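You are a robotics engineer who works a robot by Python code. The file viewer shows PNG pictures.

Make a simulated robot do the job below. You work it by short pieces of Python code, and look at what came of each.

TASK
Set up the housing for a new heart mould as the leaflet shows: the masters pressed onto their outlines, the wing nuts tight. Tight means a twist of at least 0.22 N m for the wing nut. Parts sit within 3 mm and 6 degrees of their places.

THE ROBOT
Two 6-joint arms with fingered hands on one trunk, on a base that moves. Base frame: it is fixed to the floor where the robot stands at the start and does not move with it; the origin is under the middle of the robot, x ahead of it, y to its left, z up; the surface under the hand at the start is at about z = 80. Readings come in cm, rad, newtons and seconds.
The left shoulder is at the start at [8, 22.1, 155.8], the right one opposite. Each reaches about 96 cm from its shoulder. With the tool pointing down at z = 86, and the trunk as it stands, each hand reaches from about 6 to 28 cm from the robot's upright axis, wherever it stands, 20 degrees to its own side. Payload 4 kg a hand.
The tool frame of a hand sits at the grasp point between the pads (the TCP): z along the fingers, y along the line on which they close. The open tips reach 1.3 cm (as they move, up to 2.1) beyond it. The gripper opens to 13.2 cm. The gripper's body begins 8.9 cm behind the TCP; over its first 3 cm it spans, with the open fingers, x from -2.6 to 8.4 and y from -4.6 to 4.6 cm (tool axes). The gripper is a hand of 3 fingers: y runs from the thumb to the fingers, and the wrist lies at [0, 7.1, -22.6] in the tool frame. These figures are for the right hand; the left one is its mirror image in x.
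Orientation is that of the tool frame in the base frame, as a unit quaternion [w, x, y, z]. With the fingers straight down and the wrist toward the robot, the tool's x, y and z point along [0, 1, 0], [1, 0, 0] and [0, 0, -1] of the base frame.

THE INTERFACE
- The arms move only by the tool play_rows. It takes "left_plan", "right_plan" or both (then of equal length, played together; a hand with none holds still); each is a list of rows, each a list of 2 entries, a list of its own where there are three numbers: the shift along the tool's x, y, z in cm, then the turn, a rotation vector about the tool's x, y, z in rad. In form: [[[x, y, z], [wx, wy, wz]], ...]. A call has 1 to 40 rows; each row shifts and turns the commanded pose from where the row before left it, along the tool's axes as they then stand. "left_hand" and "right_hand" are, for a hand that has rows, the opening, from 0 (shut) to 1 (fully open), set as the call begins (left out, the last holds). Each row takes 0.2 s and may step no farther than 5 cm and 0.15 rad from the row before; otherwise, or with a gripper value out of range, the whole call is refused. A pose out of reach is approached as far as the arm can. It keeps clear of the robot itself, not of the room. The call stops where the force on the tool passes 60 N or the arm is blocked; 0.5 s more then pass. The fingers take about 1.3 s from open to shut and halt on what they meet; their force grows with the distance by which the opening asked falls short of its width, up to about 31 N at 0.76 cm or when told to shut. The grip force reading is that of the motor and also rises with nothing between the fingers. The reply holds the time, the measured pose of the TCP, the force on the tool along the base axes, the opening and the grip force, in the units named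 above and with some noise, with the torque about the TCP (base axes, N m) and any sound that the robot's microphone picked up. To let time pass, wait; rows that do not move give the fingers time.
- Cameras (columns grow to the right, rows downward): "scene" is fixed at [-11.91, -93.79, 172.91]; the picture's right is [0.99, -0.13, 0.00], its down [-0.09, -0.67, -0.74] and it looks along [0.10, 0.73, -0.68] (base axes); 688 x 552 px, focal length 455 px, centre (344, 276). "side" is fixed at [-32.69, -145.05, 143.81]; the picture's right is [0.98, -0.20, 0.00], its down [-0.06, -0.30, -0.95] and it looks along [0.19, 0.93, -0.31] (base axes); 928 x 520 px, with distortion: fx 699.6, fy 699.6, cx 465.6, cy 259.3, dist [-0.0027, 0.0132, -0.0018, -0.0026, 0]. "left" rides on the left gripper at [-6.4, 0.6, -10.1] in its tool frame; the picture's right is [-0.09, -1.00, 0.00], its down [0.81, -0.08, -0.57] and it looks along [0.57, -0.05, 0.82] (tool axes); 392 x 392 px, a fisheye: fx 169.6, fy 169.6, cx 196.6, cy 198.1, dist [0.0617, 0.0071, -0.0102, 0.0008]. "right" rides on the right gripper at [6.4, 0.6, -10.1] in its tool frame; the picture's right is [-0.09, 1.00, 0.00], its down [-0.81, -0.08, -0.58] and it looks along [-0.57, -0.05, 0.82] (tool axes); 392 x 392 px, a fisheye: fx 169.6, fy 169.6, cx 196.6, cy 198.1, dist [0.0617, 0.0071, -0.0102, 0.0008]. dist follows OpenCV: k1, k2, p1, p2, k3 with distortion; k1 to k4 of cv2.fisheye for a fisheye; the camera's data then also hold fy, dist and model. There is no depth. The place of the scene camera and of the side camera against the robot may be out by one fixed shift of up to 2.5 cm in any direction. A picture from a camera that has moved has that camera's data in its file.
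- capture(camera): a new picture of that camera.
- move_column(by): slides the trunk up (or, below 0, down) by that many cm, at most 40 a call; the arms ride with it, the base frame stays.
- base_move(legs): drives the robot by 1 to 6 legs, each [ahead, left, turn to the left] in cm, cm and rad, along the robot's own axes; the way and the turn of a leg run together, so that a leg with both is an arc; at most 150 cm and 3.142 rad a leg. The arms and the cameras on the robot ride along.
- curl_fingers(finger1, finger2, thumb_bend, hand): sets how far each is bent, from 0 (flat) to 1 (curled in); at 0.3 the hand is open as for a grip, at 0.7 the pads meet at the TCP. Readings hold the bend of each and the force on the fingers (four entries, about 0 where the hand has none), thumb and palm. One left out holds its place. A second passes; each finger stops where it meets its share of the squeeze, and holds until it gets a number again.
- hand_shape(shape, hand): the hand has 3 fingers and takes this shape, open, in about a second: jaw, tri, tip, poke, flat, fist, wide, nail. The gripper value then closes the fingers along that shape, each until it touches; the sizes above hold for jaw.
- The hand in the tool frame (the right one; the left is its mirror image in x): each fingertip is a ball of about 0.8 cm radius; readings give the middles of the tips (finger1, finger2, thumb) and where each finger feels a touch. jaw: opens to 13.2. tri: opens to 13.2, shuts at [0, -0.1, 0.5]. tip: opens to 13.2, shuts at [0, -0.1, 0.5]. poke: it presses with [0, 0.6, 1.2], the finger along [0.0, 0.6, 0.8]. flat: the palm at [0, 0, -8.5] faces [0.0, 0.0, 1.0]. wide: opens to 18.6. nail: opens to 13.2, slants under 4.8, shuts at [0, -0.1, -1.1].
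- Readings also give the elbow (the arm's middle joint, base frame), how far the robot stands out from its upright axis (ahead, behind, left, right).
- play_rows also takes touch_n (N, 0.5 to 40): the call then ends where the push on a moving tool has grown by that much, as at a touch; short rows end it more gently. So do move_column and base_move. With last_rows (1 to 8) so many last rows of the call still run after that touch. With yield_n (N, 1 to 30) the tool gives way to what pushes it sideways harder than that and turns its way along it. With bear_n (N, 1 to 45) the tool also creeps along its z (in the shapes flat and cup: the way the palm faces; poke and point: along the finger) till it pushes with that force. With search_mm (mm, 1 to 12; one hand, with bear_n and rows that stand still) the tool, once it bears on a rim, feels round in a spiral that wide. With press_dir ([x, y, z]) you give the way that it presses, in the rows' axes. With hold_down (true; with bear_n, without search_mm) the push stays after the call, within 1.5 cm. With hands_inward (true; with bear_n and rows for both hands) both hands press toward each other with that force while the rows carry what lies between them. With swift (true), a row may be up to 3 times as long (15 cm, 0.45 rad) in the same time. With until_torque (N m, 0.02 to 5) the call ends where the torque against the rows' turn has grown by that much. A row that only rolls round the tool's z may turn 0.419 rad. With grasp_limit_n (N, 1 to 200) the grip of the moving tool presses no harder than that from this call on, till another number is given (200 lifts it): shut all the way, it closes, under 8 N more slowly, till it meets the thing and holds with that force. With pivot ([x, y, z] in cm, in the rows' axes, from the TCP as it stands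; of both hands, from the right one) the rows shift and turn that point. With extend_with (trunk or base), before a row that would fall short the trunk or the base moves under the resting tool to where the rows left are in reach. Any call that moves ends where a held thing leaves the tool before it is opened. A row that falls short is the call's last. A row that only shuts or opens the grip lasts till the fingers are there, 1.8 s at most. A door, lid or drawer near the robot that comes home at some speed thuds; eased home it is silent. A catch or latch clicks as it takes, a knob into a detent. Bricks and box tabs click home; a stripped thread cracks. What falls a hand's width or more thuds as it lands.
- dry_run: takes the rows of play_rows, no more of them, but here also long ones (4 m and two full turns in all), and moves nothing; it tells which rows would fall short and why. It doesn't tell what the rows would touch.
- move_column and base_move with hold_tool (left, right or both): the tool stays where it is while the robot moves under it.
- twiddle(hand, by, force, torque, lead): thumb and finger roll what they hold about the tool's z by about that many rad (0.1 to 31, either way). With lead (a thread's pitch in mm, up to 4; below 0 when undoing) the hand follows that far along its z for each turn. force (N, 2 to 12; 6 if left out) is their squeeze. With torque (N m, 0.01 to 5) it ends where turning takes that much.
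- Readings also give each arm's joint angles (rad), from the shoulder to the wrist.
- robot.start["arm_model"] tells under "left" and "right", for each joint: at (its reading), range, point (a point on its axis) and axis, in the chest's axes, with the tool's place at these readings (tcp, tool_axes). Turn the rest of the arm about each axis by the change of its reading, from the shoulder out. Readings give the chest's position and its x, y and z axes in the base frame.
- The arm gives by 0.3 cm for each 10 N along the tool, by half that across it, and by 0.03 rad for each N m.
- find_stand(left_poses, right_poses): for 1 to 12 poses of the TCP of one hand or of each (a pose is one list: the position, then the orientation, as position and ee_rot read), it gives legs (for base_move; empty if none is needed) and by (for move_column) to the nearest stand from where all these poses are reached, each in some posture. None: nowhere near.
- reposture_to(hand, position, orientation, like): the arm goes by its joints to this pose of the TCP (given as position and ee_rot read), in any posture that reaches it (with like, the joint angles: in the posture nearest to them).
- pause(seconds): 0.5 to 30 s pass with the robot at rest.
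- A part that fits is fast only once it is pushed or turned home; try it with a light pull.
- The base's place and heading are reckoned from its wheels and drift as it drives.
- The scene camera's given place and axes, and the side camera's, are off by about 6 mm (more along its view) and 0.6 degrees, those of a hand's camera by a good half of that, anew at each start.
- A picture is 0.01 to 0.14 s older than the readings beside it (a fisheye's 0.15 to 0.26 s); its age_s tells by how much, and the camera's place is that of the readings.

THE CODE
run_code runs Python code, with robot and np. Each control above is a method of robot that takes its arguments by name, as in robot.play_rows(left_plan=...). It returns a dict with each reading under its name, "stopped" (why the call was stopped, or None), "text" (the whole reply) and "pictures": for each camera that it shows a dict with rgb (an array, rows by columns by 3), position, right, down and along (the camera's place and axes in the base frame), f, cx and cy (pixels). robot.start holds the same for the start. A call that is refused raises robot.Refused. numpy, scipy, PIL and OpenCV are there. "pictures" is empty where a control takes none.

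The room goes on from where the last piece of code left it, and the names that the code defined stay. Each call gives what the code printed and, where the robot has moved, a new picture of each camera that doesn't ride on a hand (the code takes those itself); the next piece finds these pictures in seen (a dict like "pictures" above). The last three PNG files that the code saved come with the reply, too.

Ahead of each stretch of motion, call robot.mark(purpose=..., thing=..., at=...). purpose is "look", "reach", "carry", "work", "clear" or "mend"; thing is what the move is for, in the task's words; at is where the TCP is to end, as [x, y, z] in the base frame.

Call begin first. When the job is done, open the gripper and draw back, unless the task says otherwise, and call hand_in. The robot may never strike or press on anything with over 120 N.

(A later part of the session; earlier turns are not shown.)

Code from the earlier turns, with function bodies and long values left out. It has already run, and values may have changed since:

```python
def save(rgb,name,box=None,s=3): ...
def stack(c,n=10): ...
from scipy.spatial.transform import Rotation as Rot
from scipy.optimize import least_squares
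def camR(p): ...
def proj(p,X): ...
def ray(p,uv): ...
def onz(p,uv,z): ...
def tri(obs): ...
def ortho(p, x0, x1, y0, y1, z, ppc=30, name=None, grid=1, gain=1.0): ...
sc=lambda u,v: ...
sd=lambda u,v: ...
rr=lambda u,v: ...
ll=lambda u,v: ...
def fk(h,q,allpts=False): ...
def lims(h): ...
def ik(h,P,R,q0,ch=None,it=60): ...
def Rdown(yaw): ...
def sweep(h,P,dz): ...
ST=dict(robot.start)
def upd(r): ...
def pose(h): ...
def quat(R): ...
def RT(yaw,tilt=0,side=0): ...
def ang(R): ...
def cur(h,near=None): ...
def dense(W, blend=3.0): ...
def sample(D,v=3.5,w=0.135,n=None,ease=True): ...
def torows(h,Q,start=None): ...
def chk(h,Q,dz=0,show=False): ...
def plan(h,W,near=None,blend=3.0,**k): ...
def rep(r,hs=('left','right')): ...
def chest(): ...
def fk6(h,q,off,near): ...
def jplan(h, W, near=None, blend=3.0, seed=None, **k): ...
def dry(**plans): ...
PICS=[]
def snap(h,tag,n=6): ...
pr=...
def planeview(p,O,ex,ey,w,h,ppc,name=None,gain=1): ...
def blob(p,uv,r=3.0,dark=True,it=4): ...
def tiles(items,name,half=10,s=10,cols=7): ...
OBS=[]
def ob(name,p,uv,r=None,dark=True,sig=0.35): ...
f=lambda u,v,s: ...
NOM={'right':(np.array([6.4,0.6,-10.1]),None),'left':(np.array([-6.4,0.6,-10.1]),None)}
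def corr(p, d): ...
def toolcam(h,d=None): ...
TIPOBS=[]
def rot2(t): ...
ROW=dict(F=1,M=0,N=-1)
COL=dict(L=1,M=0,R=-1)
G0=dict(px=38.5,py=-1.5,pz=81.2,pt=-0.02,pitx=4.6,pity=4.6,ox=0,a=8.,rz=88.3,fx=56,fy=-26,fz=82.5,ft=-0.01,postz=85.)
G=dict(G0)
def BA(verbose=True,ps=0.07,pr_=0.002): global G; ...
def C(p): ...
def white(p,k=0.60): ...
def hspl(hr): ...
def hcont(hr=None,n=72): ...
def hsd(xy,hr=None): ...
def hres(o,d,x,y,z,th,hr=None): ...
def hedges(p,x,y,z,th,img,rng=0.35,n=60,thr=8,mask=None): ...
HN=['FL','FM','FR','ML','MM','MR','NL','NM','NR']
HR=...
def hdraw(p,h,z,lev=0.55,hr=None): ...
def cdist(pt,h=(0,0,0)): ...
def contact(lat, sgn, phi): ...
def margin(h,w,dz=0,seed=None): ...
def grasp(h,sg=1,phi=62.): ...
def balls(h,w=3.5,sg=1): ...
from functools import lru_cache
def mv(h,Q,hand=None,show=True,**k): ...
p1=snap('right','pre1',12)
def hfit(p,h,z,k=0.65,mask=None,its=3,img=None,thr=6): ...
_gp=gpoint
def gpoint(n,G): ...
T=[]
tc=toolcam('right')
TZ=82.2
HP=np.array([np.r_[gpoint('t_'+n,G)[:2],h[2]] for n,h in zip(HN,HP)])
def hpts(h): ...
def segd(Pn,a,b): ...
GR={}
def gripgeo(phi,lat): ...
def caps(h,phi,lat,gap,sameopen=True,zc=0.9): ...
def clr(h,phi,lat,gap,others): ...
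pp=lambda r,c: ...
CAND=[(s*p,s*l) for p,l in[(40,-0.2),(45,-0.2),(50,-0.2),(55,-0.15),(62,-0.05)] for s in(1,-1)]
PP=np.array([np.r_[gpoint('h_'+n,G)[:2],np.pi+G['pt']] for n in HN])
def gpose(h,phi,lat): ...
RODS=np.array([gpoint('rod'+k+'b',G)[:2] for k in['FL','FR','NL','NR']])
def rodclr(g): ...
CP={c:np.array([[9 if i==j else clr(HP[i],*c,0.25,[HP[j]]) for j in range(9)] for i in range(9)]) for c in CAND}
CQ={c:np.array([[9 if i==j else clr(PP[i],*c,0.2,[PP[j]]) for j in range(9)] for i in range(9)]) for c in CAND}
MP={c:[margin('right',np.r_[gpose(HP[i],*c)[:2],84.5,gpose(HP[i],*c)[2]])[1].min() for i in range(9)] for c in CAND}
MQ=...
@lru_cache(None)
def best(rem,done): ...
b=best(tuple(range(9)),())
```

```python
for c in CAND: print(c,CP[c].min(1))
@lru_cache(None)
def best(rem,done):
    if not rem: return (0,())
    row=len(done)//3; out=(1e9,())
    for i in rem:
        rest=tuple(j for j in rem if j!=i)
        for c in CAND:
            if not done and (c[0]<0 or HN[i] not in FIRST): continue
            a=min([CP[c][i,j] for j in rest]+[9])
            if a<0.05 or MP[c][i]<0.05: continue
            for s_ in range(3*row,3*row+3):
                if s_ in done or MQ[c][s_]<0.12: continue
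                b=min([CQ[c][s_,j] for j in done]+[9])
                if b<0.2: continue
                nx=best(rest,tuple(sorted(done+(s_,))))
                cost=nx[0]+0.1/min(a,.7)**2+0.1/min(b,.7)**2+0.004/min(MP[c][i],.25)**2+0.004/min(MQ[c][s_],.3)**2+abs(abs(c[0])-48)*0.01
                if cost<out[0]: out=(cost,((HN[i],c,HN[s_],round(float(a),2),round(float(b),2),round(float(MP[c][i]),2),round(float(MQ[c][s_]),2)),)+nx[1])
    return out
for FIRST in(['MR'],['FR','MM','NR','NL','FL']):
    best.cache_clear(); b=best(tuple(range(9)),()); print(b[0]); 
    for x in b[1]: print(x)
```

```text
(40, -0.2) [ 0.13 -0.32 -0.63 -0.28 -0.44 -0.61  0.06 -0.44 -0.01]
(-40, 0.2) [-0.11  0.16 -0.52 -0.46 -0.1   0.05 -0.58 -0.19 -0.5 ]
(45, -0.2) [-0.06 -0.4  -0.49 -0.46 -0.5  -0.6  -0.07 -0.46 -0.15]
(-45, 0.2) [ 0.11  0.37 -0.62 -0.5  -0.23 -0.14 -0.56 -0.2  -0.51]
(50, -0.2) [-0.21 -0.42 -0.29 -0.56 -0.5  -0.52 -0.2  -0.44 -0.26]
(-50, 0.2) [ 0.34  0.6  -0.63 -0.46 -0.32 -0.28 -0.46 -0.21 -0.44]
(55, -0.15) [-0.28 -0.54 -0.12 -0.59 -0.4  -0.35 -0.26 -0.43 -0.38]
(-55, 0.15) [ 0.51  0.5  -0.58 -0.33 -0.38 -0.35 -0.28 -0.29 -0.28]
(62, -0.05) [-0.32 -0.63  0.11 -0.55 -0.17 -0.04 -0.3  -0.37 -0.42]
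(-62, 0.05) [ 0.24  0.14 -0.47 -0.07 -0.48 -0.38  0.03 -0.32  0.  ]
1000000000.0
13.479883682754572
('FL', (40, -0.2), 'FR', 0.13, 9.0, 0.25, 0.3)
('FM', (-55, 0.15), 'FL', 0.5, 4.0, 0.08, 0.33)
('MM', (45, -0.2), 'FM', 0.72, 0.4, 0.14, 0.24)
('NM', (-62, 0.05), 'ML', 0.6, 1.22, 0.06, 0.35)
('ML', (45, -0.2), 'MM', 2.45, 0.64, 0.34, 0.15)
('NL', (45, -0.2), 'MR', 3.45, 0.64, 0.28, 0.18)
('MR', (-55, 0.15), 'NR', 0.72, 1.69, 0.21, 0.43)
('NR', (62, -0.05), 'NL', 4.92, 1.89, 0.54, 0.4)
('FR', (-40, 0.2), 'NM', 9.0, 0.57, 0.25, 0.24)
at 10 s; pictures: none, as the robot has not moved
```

```python
SEQ=[('FM',(-55,0.15),'FL'),('FL',(45,-0.2),'FM'),('MM',(45,-0.2),'FR'),('NM',(-62,0.05),'ML'),('ML',(45,-0.2),'MM'),('NL',(45,-0.2),'MR'),('MR',(-55,0.15),'NR'),('NR',(62,-0.05),'NL'),('FR',(-40,0.2),'NM')]
def campose(h):
    p=robot.capture(camera=h)['pictures'][h]; R=camR(p).T@NOM[h][1]; return p['position']-R@NOM[h][0],R
for h in('left','right'): P_,R_=campose(h); print(h,P_,ang(R_),cur(h))
n,c,slot=SEQ[0]; g=gpose(HP[HN.index(n)],*c); print(g,gripgeo(*c))
Q=plan('right',[[36,-29.5,87.2,0,9,0],[g[0],g[1],85.6,g[2],0,0]],near=40,blend=8); print(chk('right',Q)); dry(right=Q)
```

```text
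left [ 49.71  22.1  101.91] [-89.85   0.08  15.11] [ 49.86  22.07 101.87 -89.79   0.14  14.95]
right [ 33.47 -32.    87.79] [42.53 -0.   -0.2 ] [ 33.54 -32.01  87.51  42.46   0.09  -0.21]
[ 38.08 -27.12 -33.68] [[  2.39   6.81]
 [  1.89  14.01]
 [  1.82 -16.41]]
n=12 bad=[] margins=[1.63 1.02 1.05 2.35 0.03 2.13] end=[ 0.24  0.04  1.27  0.24 -1.97  0.36]
every row is in reach
at 10 s; pictures: scene, side
```

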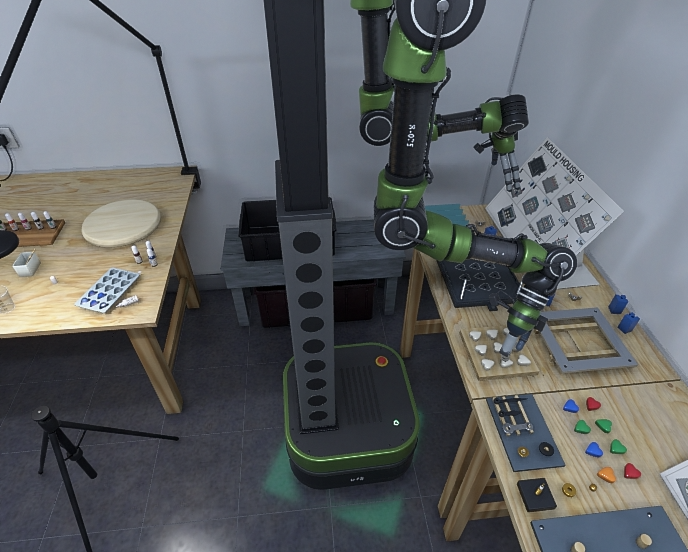

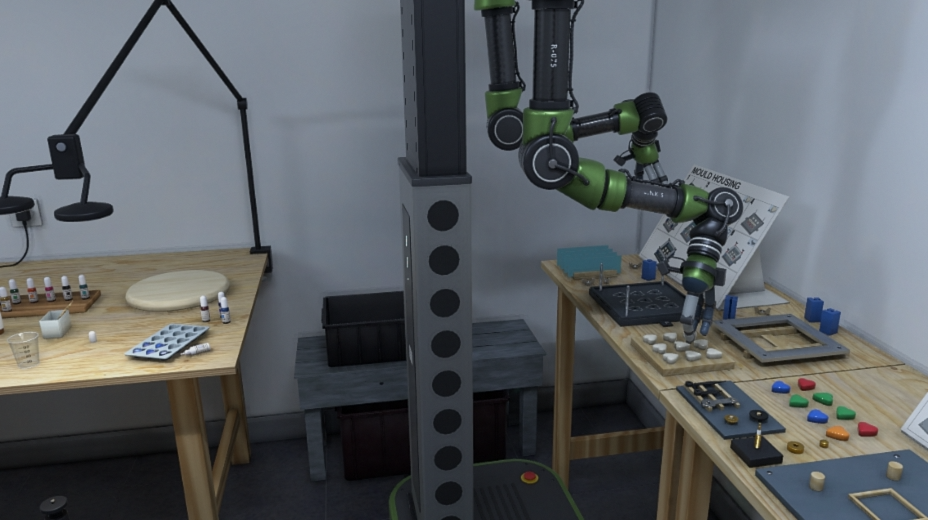

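```python
EST={}
def ravg(Rs,w):
    U,_,Vt=np.linalg.svd(sum(a*R for a,R in zip(w,Rs))); return U@Vt
def rawpose(h):
    q=ST[h+'_ee_rot']; return np.array(ST[h+'_position'],float),Rot.from_quat([q[1],q[2],q[3],q[0]]).as_matrix()
DIFF=[]
def fuse(h,pred=None):
    a,b=rawpose(h),campose(h); DIFF.append((h,a[1].T@(b[0]-a[0]),None if pred is None else (a[0]+b[0])/2-pred[0]))
    L=[a,b]; w=[1,1]
    if pred is not None and np.linalg.norm((a[0]+b[0])/2-pred[0])<0.35: L.append(pred); w.append(1.5)
    w=np.array(w)/sum(w); EST[h]=(sum(k*l[0] for k,l in zip(w,L)),ravg([l[1] for l in L],w))
def pose(h): return EST[h]
def applyrows(PR,rows):
    P,R=PR
    for d,w in rows: P=P+R@np.array(d,float); R=R@Rot.from_rotvec(w).as_matrix()
    return P,R
def mv(h,Q,hand=None,show=True,**k):
    rows=torows(h,Q) if isinstance(Q,np.ndarray) else Q
    rows=[[[float(v) for v in a] for a in r] for r in rows]
    a={h+'_plan':rows}
    if hand is not None: a[h+'_hand']=float(hand)
    pred=applyrows(pose(h),rows)
    r=upd(robot.play_rows(**a,**k))
    free=r['stopped'] is None and not any(x in k for x in('bear_n','yield_n','pivot')) and np.linalg.norm(r[h+'_contact_force'])<3
    fuse(h,pred if free else None)
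    if show: rep(r,[h])
    return r
def snap(h,tag,n=10,keep=True):
    p=stack(h,n); P_,R_=pose(h); p['position']=P_+R_@NOM[h][0]; p['right'],p['down'],p['along']=NOM[h][1]@R_.T
    p['tag']=tag; p['hand']=h; p['tcp']=(P_,R_); p['q']=np.array(ST[h+'_joint angles']); p['tips']=np.array(ST[h+'_fingertips'])
    if keep: PICS.append(p)
    return p
for h in('left','right'): fuse(h)
robot.mark(purpose='reach',thing='heart master',at=[g[0],g[1],83.6])
Q=plan('right',[[36,-29.5,87.2,0,9,0],[g[0],g[1],85.6,g[2],0,0]],near=40,blend=8)
r=mv('right',Q,hand=3.3/13.2); print(DIFF)
p2=snap('right','pre2'); save(p2['rgb'],'r.png',s=3)
```

```text
t=12.8 stopped=None
 right [ 38.13 -27.12  85.55 -33.68  -0.19  -0.13] F=[-0.5  0.2  0.3] T=[-0.02 -0.03  0.02] w=3.29 gf=0.0
[('left', array([-0.13, -0.03, -0.07]), None), ('right', array([ 0.06, -0.04, -0.28]), None), ('right', array([-0.08, -0.01,  0.02]), array([ 0.09,  0.01, -0.09]))]
at 13 s; pictures: scene, side, r.png
```

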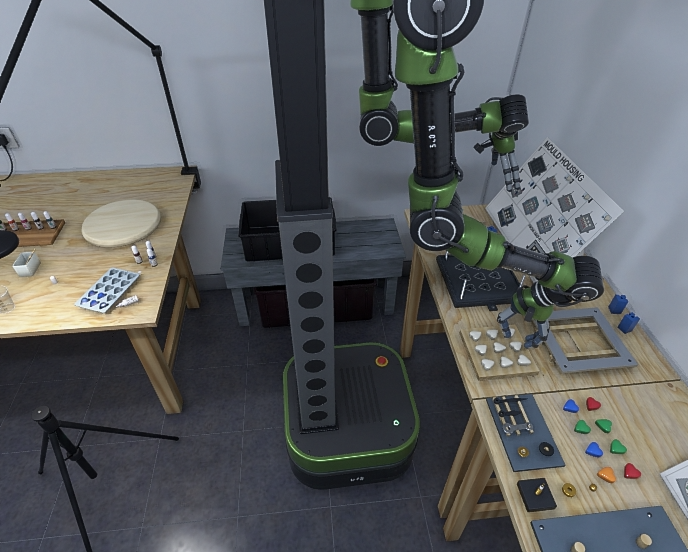

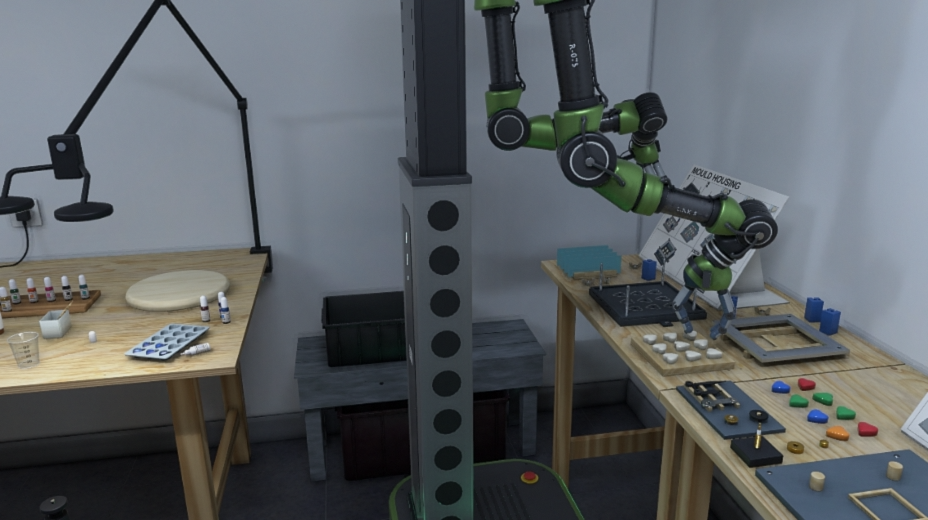

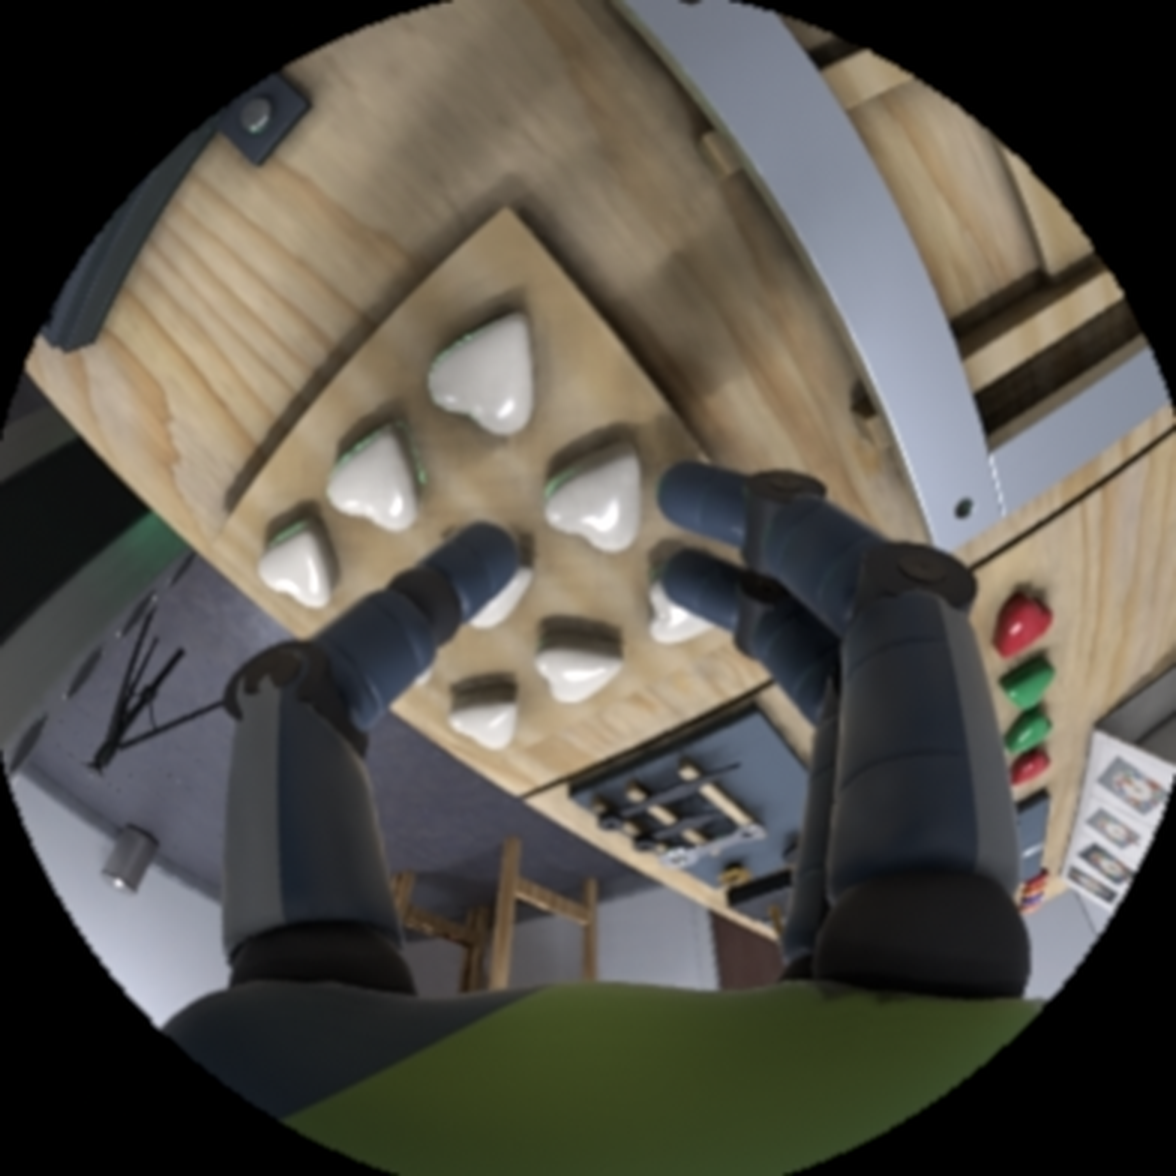

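```python
ZL=np.array([0.55]); INS=np.array([0.0])   # planar top contour; 'z' is then 0.55 under that contour
HR3=HR.copy()
VIEW=[(pr,HN),(p1,['FL','ML','MM','MR','NL','NM','NR']),(p2,['FL','FM','ML','NL','MR','NR'])]
ob('f4',p2,f(963,508,3),2.5,sig=0.4); ob('scrR',p2,f(256,115,3),sig=1.0)
TZ=82.5
for rnd in range(2):
    OBS[:]=[o for o in OBS if not o[0].startswith('t_')]; T=[]; FE=[]; TH={}
    for p,names in VIEW:
        for n in names:
            h,ne,e,ed=hfit(p,HP[HN.index(n)],TZ,k=0.4); FE.append((C(p),ed,h)); TH.setdefault(n,[]).append(h[2])
            uv=proj(C(p),[h[0],h[1],TZ+.55]); ob('t_'+n,p,uv,sig=0.3)
            if p is p2: T.append((p,uv,n,ed,hdraw(C(p),h,TZ)))
    s=least_squares(lambda hr:np.concatenate([hres(pc['position'],ray(pc,ed),h[0],h[1],TZ,h[2],hr)/0.03 for pc,ed,h in FE]),HR,loss='cauchy'); HR=s.x
    BA(rnd==1); TZ=G['tz']
    HP=np.array([np.r_[gpoint('t_'+n,G)[:2],np.mean(TH[n])] for n in HN])
print(HR,{n:np.degrees(v).round(1).tolist() for n,v in TH.items()})
tiles(T,'a.png',half=25,s=8,cols=3)
```

```text
cost 32.10443573174727 n 288
left [ 0.23 -0.1   0.19] [-0.08  0.28  0.01] +- [0.12 0.11 0.12] [0.26 0.22 0.2 ]
right [0.02 0.34 0.46] [-0.11 -0.03  0.06] +- [0.05 0.06 0.1 ] [0.15 0.14 0.15]
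scene [-1.33 -0.33  0.23] [-0.23 -0.3   0.07] +- [0.72 0.79 0.46] [0.29 0.3  0.22]
side [-1.51  0.22  0.23] [-0.4  -0.23  0.61] +- [0.82 0.85 0.6 ] [0.26 0.27 0.23]
{'px': '38.570+-0.084', 'py': '-0.738+-0.099', 'pz': '81.878+-0.131', 'pt': '-0.026+-0.005', 'pitx': '4.492+-0.062', 'pity': '4.491+-0.054', 'ox': '-0.012+-0.073', 'a': '8.198+-0.027', 'rz': '88.949+-0.146', 'fx': '56.004+-0.067', 'fy': '-26.677+-0.066', 'fz': '82.374+-0.118', 'ft': '-0.022+-0.003', 'postz': '85.404+-0.138', 'tx': '33.745+-0.048', 'ty': '-27.250+-0.049', 'tz': '82.179+-0.123', 'tt': '-0.014+-0.003', 'tp': '4.514+-0.025'}
big: [('t_MR', 'pre2', [0.7, -0.9])]
cost 25.216559364113415 n 288
left [ 0.24 -0.1   0.19] [-0.08  0.26 -0.  ] +- [0.12 0.11 0.12] [0.26 0.22 0.2 ]
right [0.01 0.31 0.43] [-0.24 -0.01  0.09] +- [0.05 0.06 0.1 ] [0.15 0.14 0.15]
scene [-1.35 -0.32  0.18] [-0.21 -0.3   0.08] +- [0.72 0.79 0.47] [0.29 0.3  0.22]
side [-1.53  0.2   0.2 ] [-0.4  -0.22  0.62] +- [0.82 0.85 0.6 ] [0.26 0.27 0.23]
{'px': '38.563+-0.084', 'py': '-0.733+-0.099', 'pz': '81.907+-0.130', 'pt': '-0.026+-0.005', 'pitx': '4.495+-0.062', 'pity': '4.495+-0.054', 'ox': '-0.012+-0.073', 'a': '8.202+-0.027', 'rz': '88.976+-0.145', 'fx': '55.990+-0.068', 'fy': '-26.687+-0.066', 'fz': '82.400+-0.118', 'ft': '-0.023+-0.003', 'postz': '85.426+-0.138', 'tx': '33.750+-0.048', 'ty': '-27.270+-0.048', 'tz': '82.245+-0.121', 'tt': '-0.014+-0.003', 'tp': '4.519+-0.024'}
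nutL [48.19 25.64 80.51] [0.09 0.11 0.32]
nutR [ 62.54 -11.67  80.87] [ 1.6   3.78 19.57]
pA [ 54.2  -11.89  85.43] [0.08 0.08 0.14]
pB [ 71.49 -17.24  85.43] [0.12 0.09 0.14]
pC [ 70.4  -23.85  85.43] [0.11 0.1  0.14]
pD [47.79 16.96 85.43] [0.1  0.11 0.14]
scrR [ 38.35 -12.49  81.09] [0.1  0.13 0.19]
start [-0.02  0.01 -0.01] [-0.03 -0.02  0.03]
hearts0 [ 0.01  0.04 -0.03] [ 0.   -0.04  0.12]
start [0.01 0.01 0.01] [-0.02  0.    0.01]
leaflet [-0.01  0.02  0.01] [-0.01  0.01 -0.03]
pre1 [ 0.01 -0.03  0.11] [-0.02  0.06 -0.1 ]
pre2 [-0.01  0.03 -0.  ] [ 0.01 -0.01 -0.02]
big: []
[1.65 1.55 1.34 1.16 1.12 1.19 1.36 1.5  1.56 1.47 1.27 1.11 1.06] {'FL': [18.5, 19.9, 20.9], 'FM': [21.4, 21.5], 'FR': [-34.6], 'ML': [25.0, 24.7, 26.7], 'MM': [-15.0, -15.0], 'MR': [-19.7, -20.6, -19.7], 'NL': [18.6, 18.5, 18.5], 'NM': [26.5, 26.7], 'NR': [7.9, 7.9, 5.6]}
at 13 s; pictures: a.png
```

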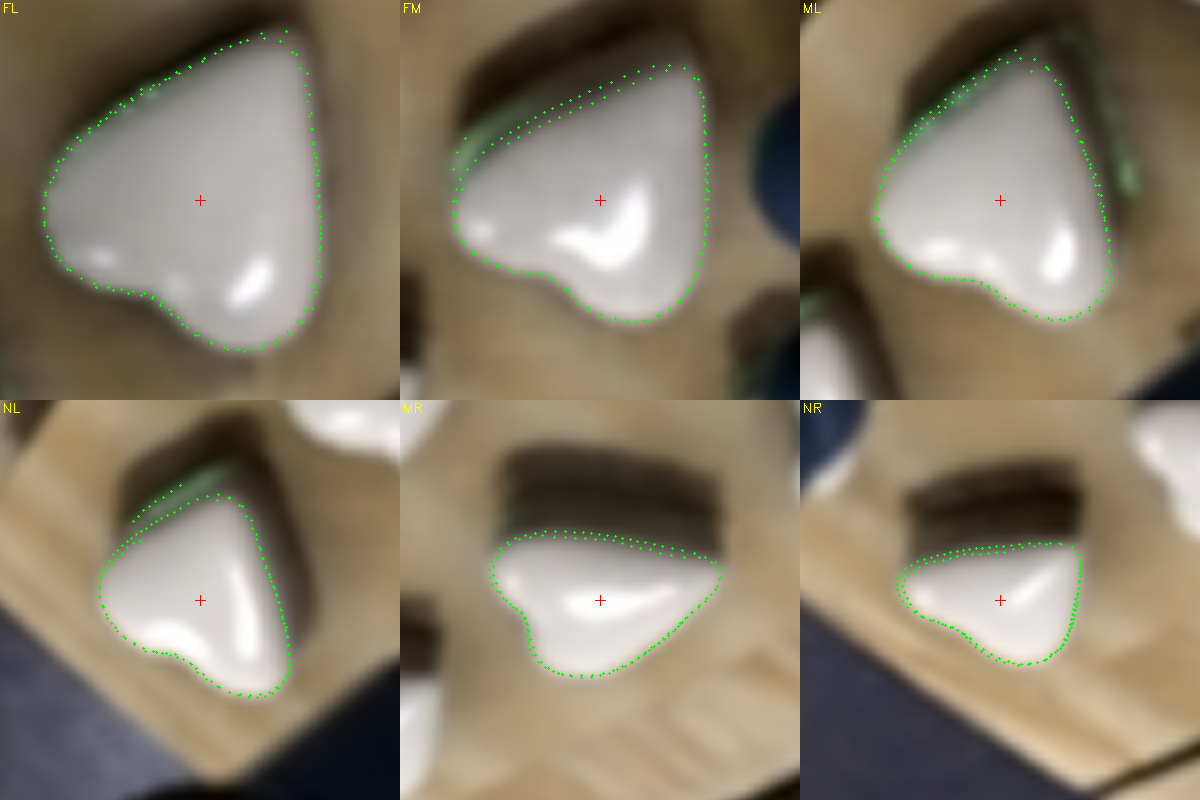

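```python
n,c,slot=SEQ[0]; g=gpose(HP[HN.index(n)],*c); print(g,cur('right'))
Q=np.array([[g[0],g[1],z,g[2],0,0] for z in[85.1,84.6,84.1,83.7,83.45,83.3,83.15,83.05,82.95,82.85,82.75,82.65]])
r=mv('right',Q,touch_n=2.5); print(r['text'])
p3=snap('right','down1',keep=False); save(p3['rgb'],'r.png',box=(120,110,280,240),s=7)
```

```text
[ 38.2  -27.11 -33.52] [ 38.13 -27.12  85.55 -33.68  -0.19  -0.13]
t=15.3 stopped=stopped in row 10 (right hand): the force on the tool changed by as much as was asked; the commanded pose now lies on the row's line, as far along as the tool got
 right [ 38.23 -27.06  83.11 -33.74   0.12  -0.09] F=[1.  0.1 0.9] T=[-0.02  0.    0.01] w=3.36 gf=0.0
t: 15.3
left_position: [49.86, 22.11, 101.97]
left_ee_rot: [0.001, 0.991, 0.002, 0.13]
left_contact_force: [0.0, -0.3, -0.5]
left_wrist_torque: [-0.02, 0.0, -0.01]
left_width: 13.17
left_finger_force: 0.1
left_shape: jaw
left_bend: [0.3, 0.3, 0.3]
left_finger forces: [0.1, 0.0, 0.0, 0.0, 0.0, 0.1]
left_fingertips: [[-1.2, 7.4, 0.53], [1.21, 7.33, 0.5], [-0.03, -7.52, 0.36]]
left_joint angles: [-0.194, -0.042, 0.0, 1.813, -0.735, -1.646, -1.386]
left_elbow: [10.3, 21.62, 120.69]
right_position: [38.26, -27.04, 83.18]
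right_ee_rot: [0.001, 0.882, 0.471, 0.0]
right_contact_force: [1.0, 0.1, 0.9]
right_wrist_torque: [-0.02, 0.0, 0.01]
right_width: 3.36
right_finger_force: 0.0
right_shape: jaw
right_bend: [0.61, 0.6, 0.6]
right_finger forces: [0.1, 0.0, 0.0, 0.0, 0.1, 0.1]
right_fingertips: [[1.22, 2.38, 0.52], [-1.2, 2.47, 0.51], [-0.07, -2.55, 0.45]]
right_joint angles: [0.239, 0.063, 0.0, 1.154, 0.232, -1.873, 0.342]
right_elbow: [14.17, -23.54, 121.13]
right joints allow a turn about the tool's z of: [2.618, -3.491]
trunk travel left (down, up): [-83.6, 0.4]
robot x, y, heading: [-0.24, -0.15, -0.0]
stands out: [52.1, 29.0, 30.8, 36.3]
chest position: [0.3, -0.01, 158.37]
chest axes: [[1.0, 0.0, -0.0019], [0.0, 1.0, 0.0004], [0.0019, -0.0004, 1.0]]
stopped in row 10 (right hand): the force on the tool changed by as much as was asked; the commanded pose now lies on the row's line, as far along as the tool got
at 15 s; pictures: scene, side, r.png
```

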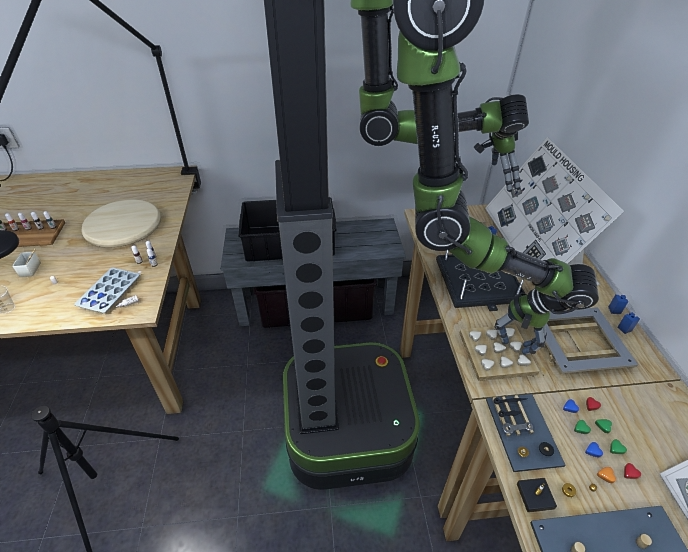

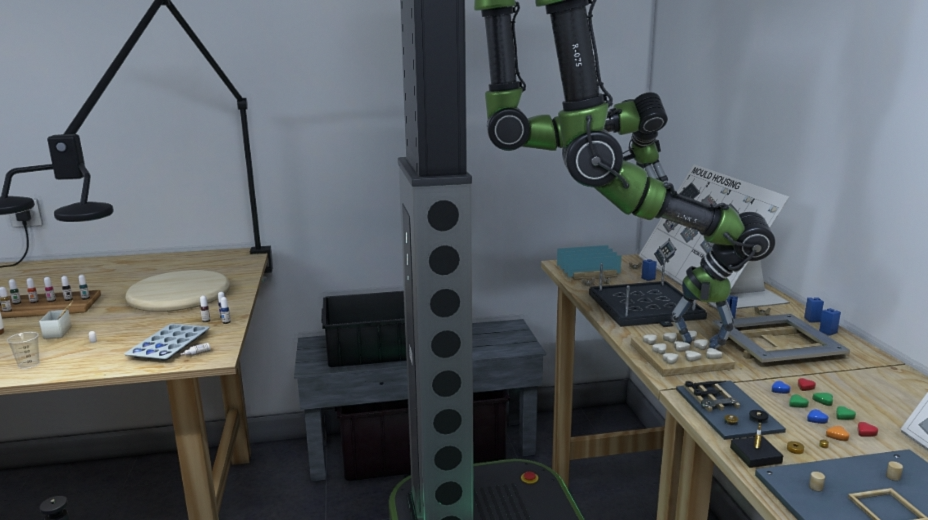

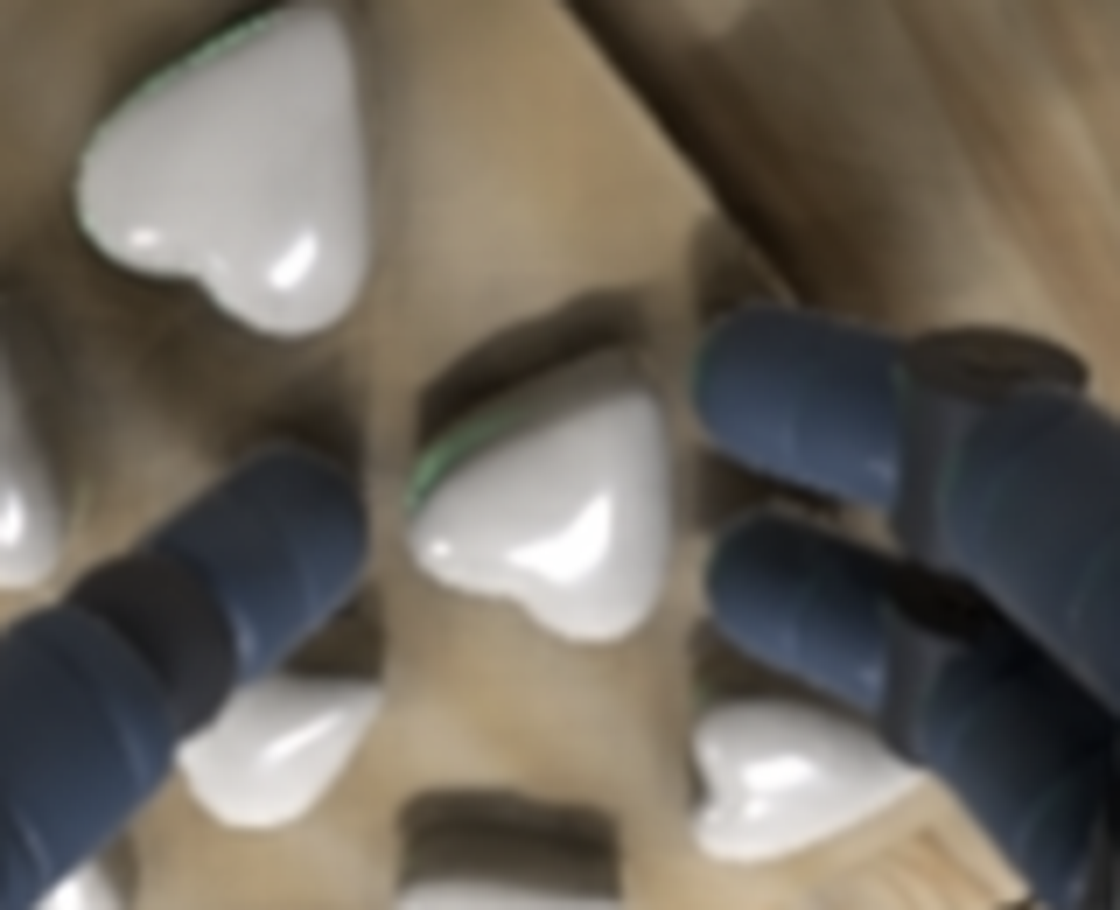

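```python
def fing(h): print(' bend',ST[h+'_bend'],'ff',ST[h+'_finger forces'],'tips',ST[h+'_fingertips'],[l for l in ST['text'].split('\n') if ':' not in l or l.split(':')[0] not in ST and 'joints allow' not in l], [l for l in ST['text'].split('\n') if 'sound' in l or 'heard' in l])
r=mv('right',[[[0,0,-0.06],[0,0,0]]]+[[[0,0,0],[0,0,0]]]*3,hand=0,grasp_limit_n=24); fing('right')
p4=snap('right','grip1',keep=False); save(p4['rgb'],'r.png',box=(120,110,280,240),s=7)
```

```text
t=16.9 stopped=None
 right [ 38.14 -26.95  83.29 -33.77   0.04  -0.01] F=[0.6 0.4 3.8] T=[0.   0.05 0.05] w=2.18 gf=24.3
 bend [0.65, 0.65, 0.64] ff [10.0, 10.8, 0.0, 0.1, 17.6, 0.1] tips [[1.18, 1.53, 0.42], [-1.14, 1.7, 0.5], [0.06, -1.48, 0.26]] [] []
at 17 s; pictures: scene, side, r.png
```

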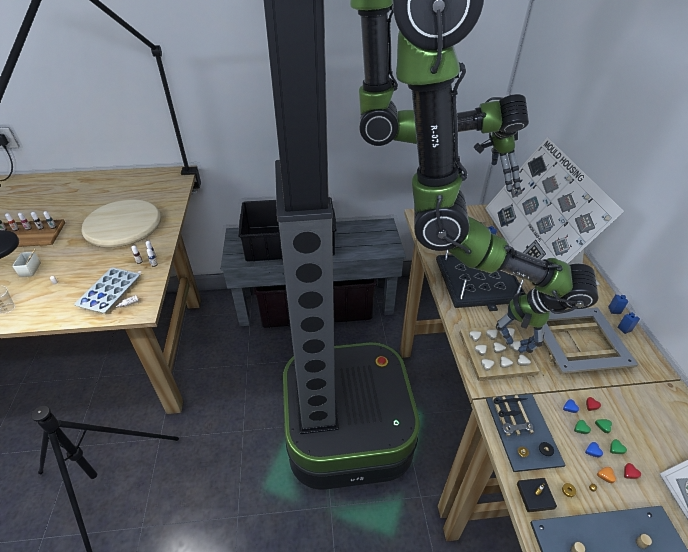

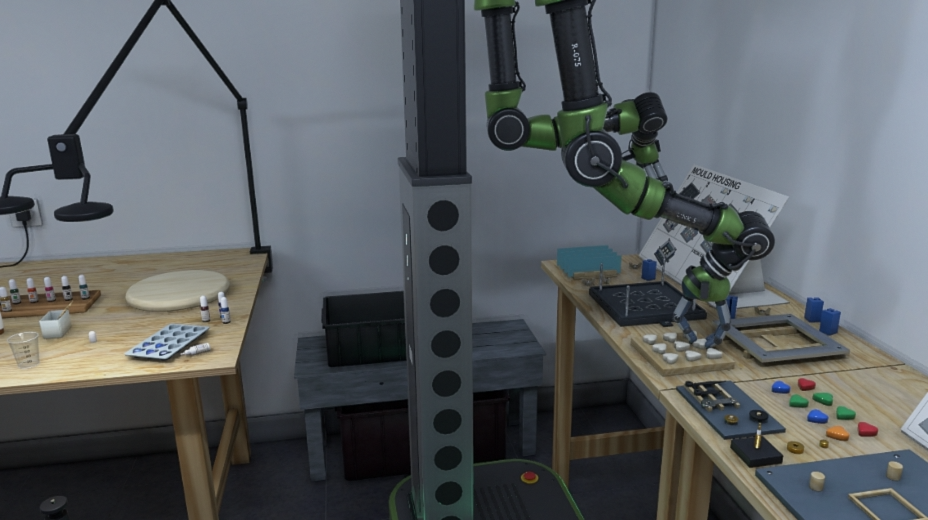

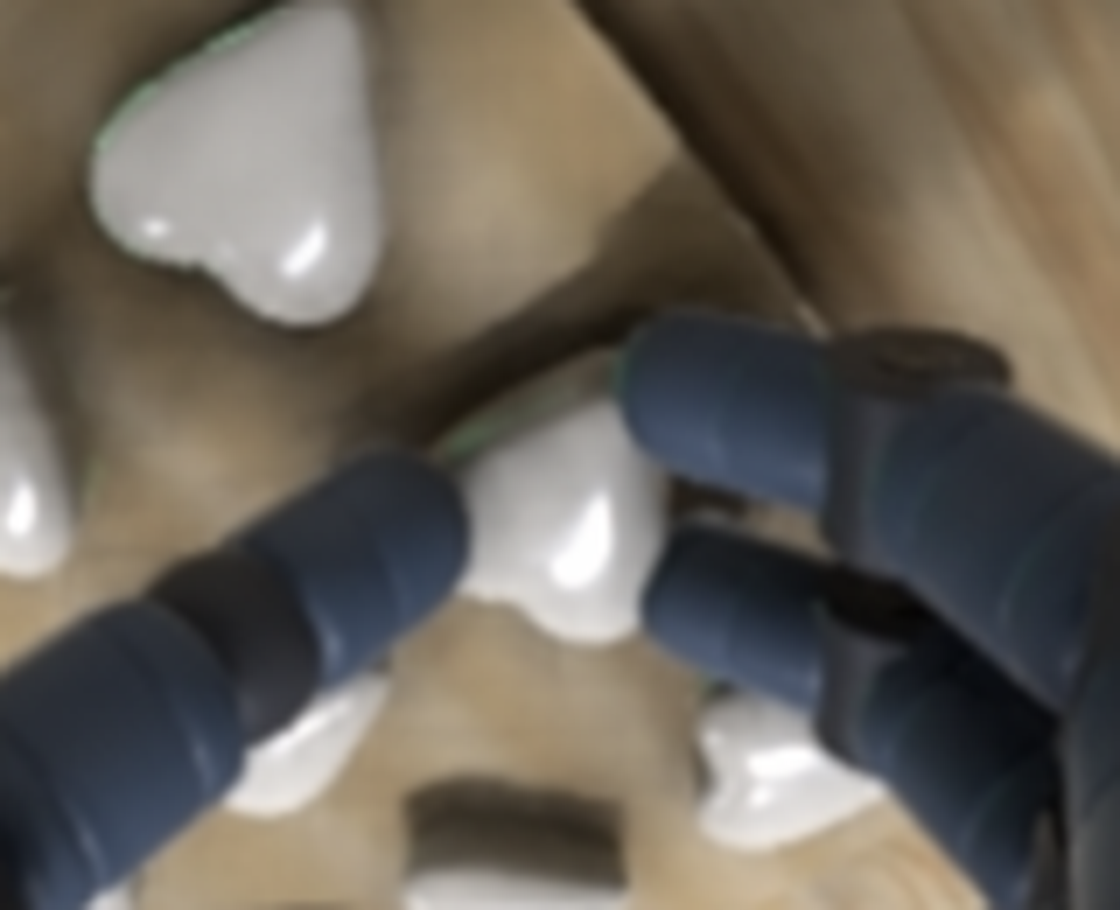

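```python
a=stack('side',16); b=stack('scene',16)
save(a['rgb'],'a.png',box=(665,310,735,365),s=14); save(b['rgb'],'b.png',box=(485,310,555,365),s=14)
tc=toolcam('right'); it=[]
for p in(p3,p4):
    circ=[]
    for t in p['tips']:
        dvec=t-tc['position']; dvec/=np.linalg.norm(dvec); e1=np.cross(dvec,[0,0,1]); e1/=np.linalg.norm(e1); e2=np.cross(dvec,e1)
        an=np.linspace(0,2*np.pi,40)[:,None]; circ.append(proj(tc,t+0.8*(np.cos(an)*e1+np.sin(an)*e2)))
    it.append((p,proj(tc,[0,0,0.3]),p['tag'],*circ,hdraw(C(p),HP[1],TZ)))
tiles(it,'c.png',half=45,s=8,cols=2)
```

```text
at 17 s; pictures: a.png, b.png, c.png
```

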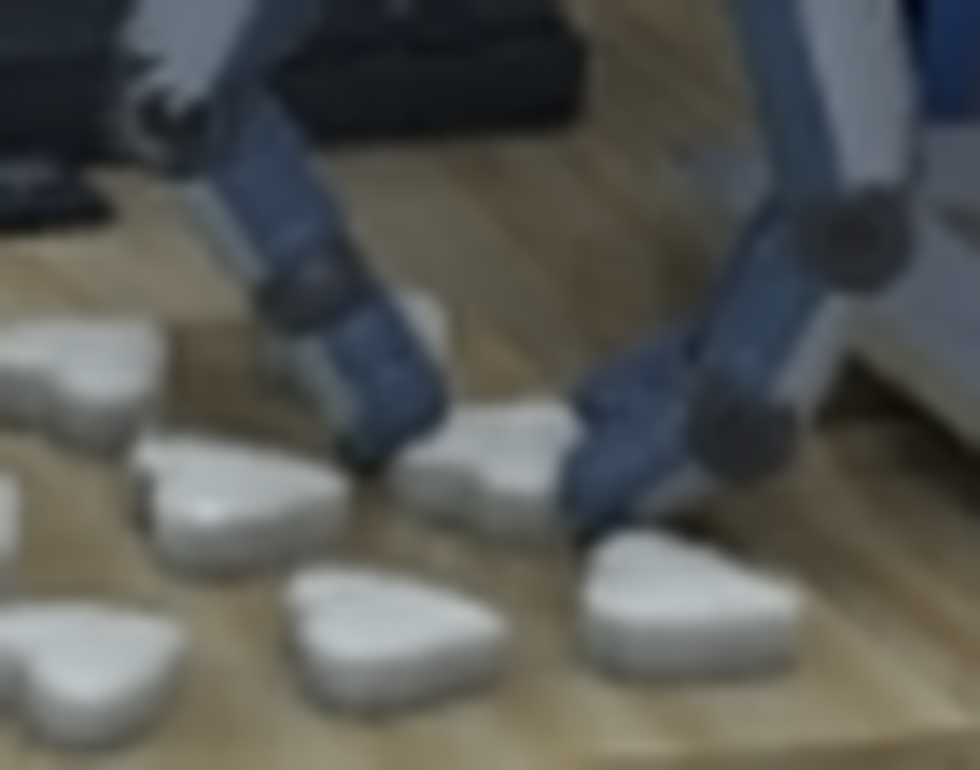

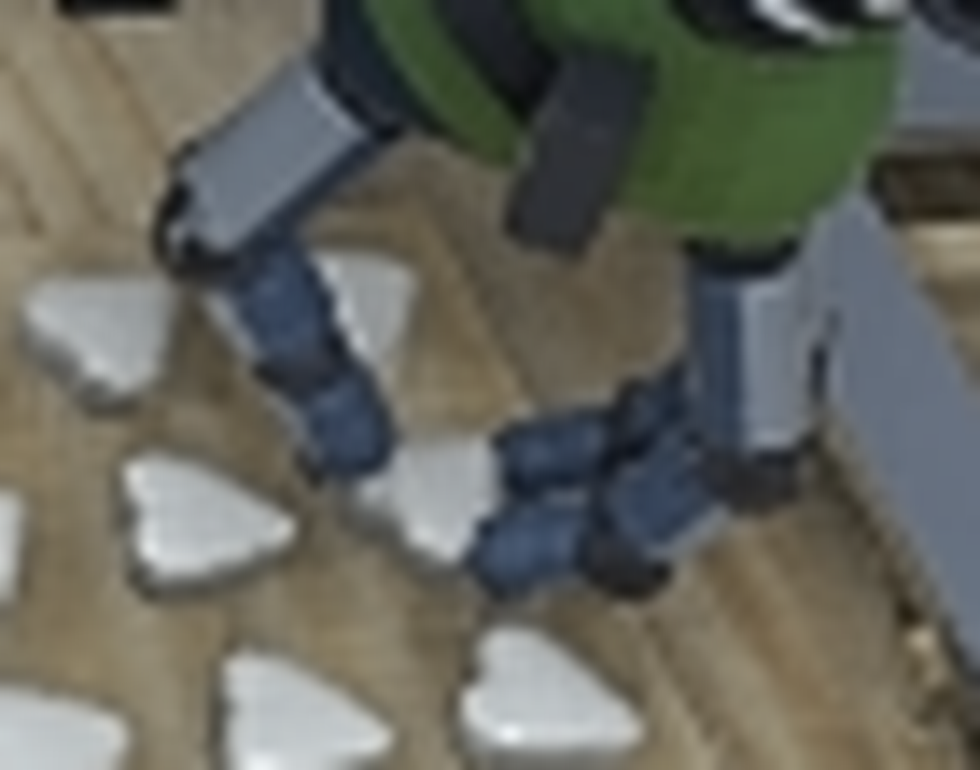

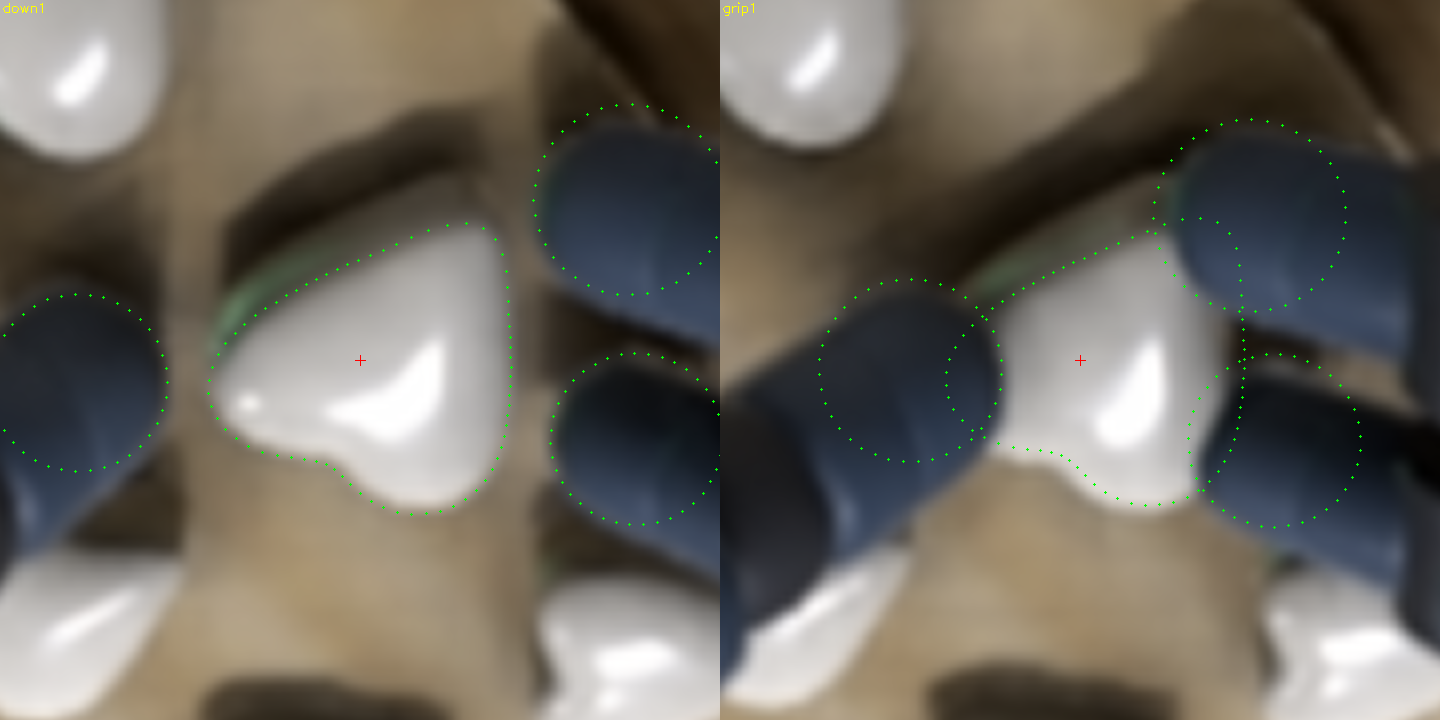

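```python
robot.mark(purpose='carry',thing='heart master',at=[43.2,3.6,83.3])
r=mv('right',[[[0,0,-0.5],[0,0,0]],[[0,0,-0.8],[0,0,0]],[[0,0,-0.8],[0,0,0]]]); fing('right')
p5=snap('right','lift1',keep=False); save(p5['rgb'],'r.png',box=(120,110,280,240),s=7)
a=stack('side',16); save(a['rgb'],'a.png',box=(665,305,735,360),s=14)
```

```text
t=18.1 stopped=None
 right [ 38.18 -27.    85.28 -33.75   0.05  -0.  ] F=[-0.2  1.2 -0.3] T=[-0.01 -0.01  0.05] w=2.07 gf=24.3
 bend [0.66, 0.65, 0.64] ff [9.6, 9.9, 0.0, 0.0, 16.0, 0.0] tips [[1.18, 1.53, 0.42], [-1.27, 1.61, 0.36], [0.02, -1.65, 0.15]] [] []
at 18 s; pictures: scene, side, r.png, a.png
```

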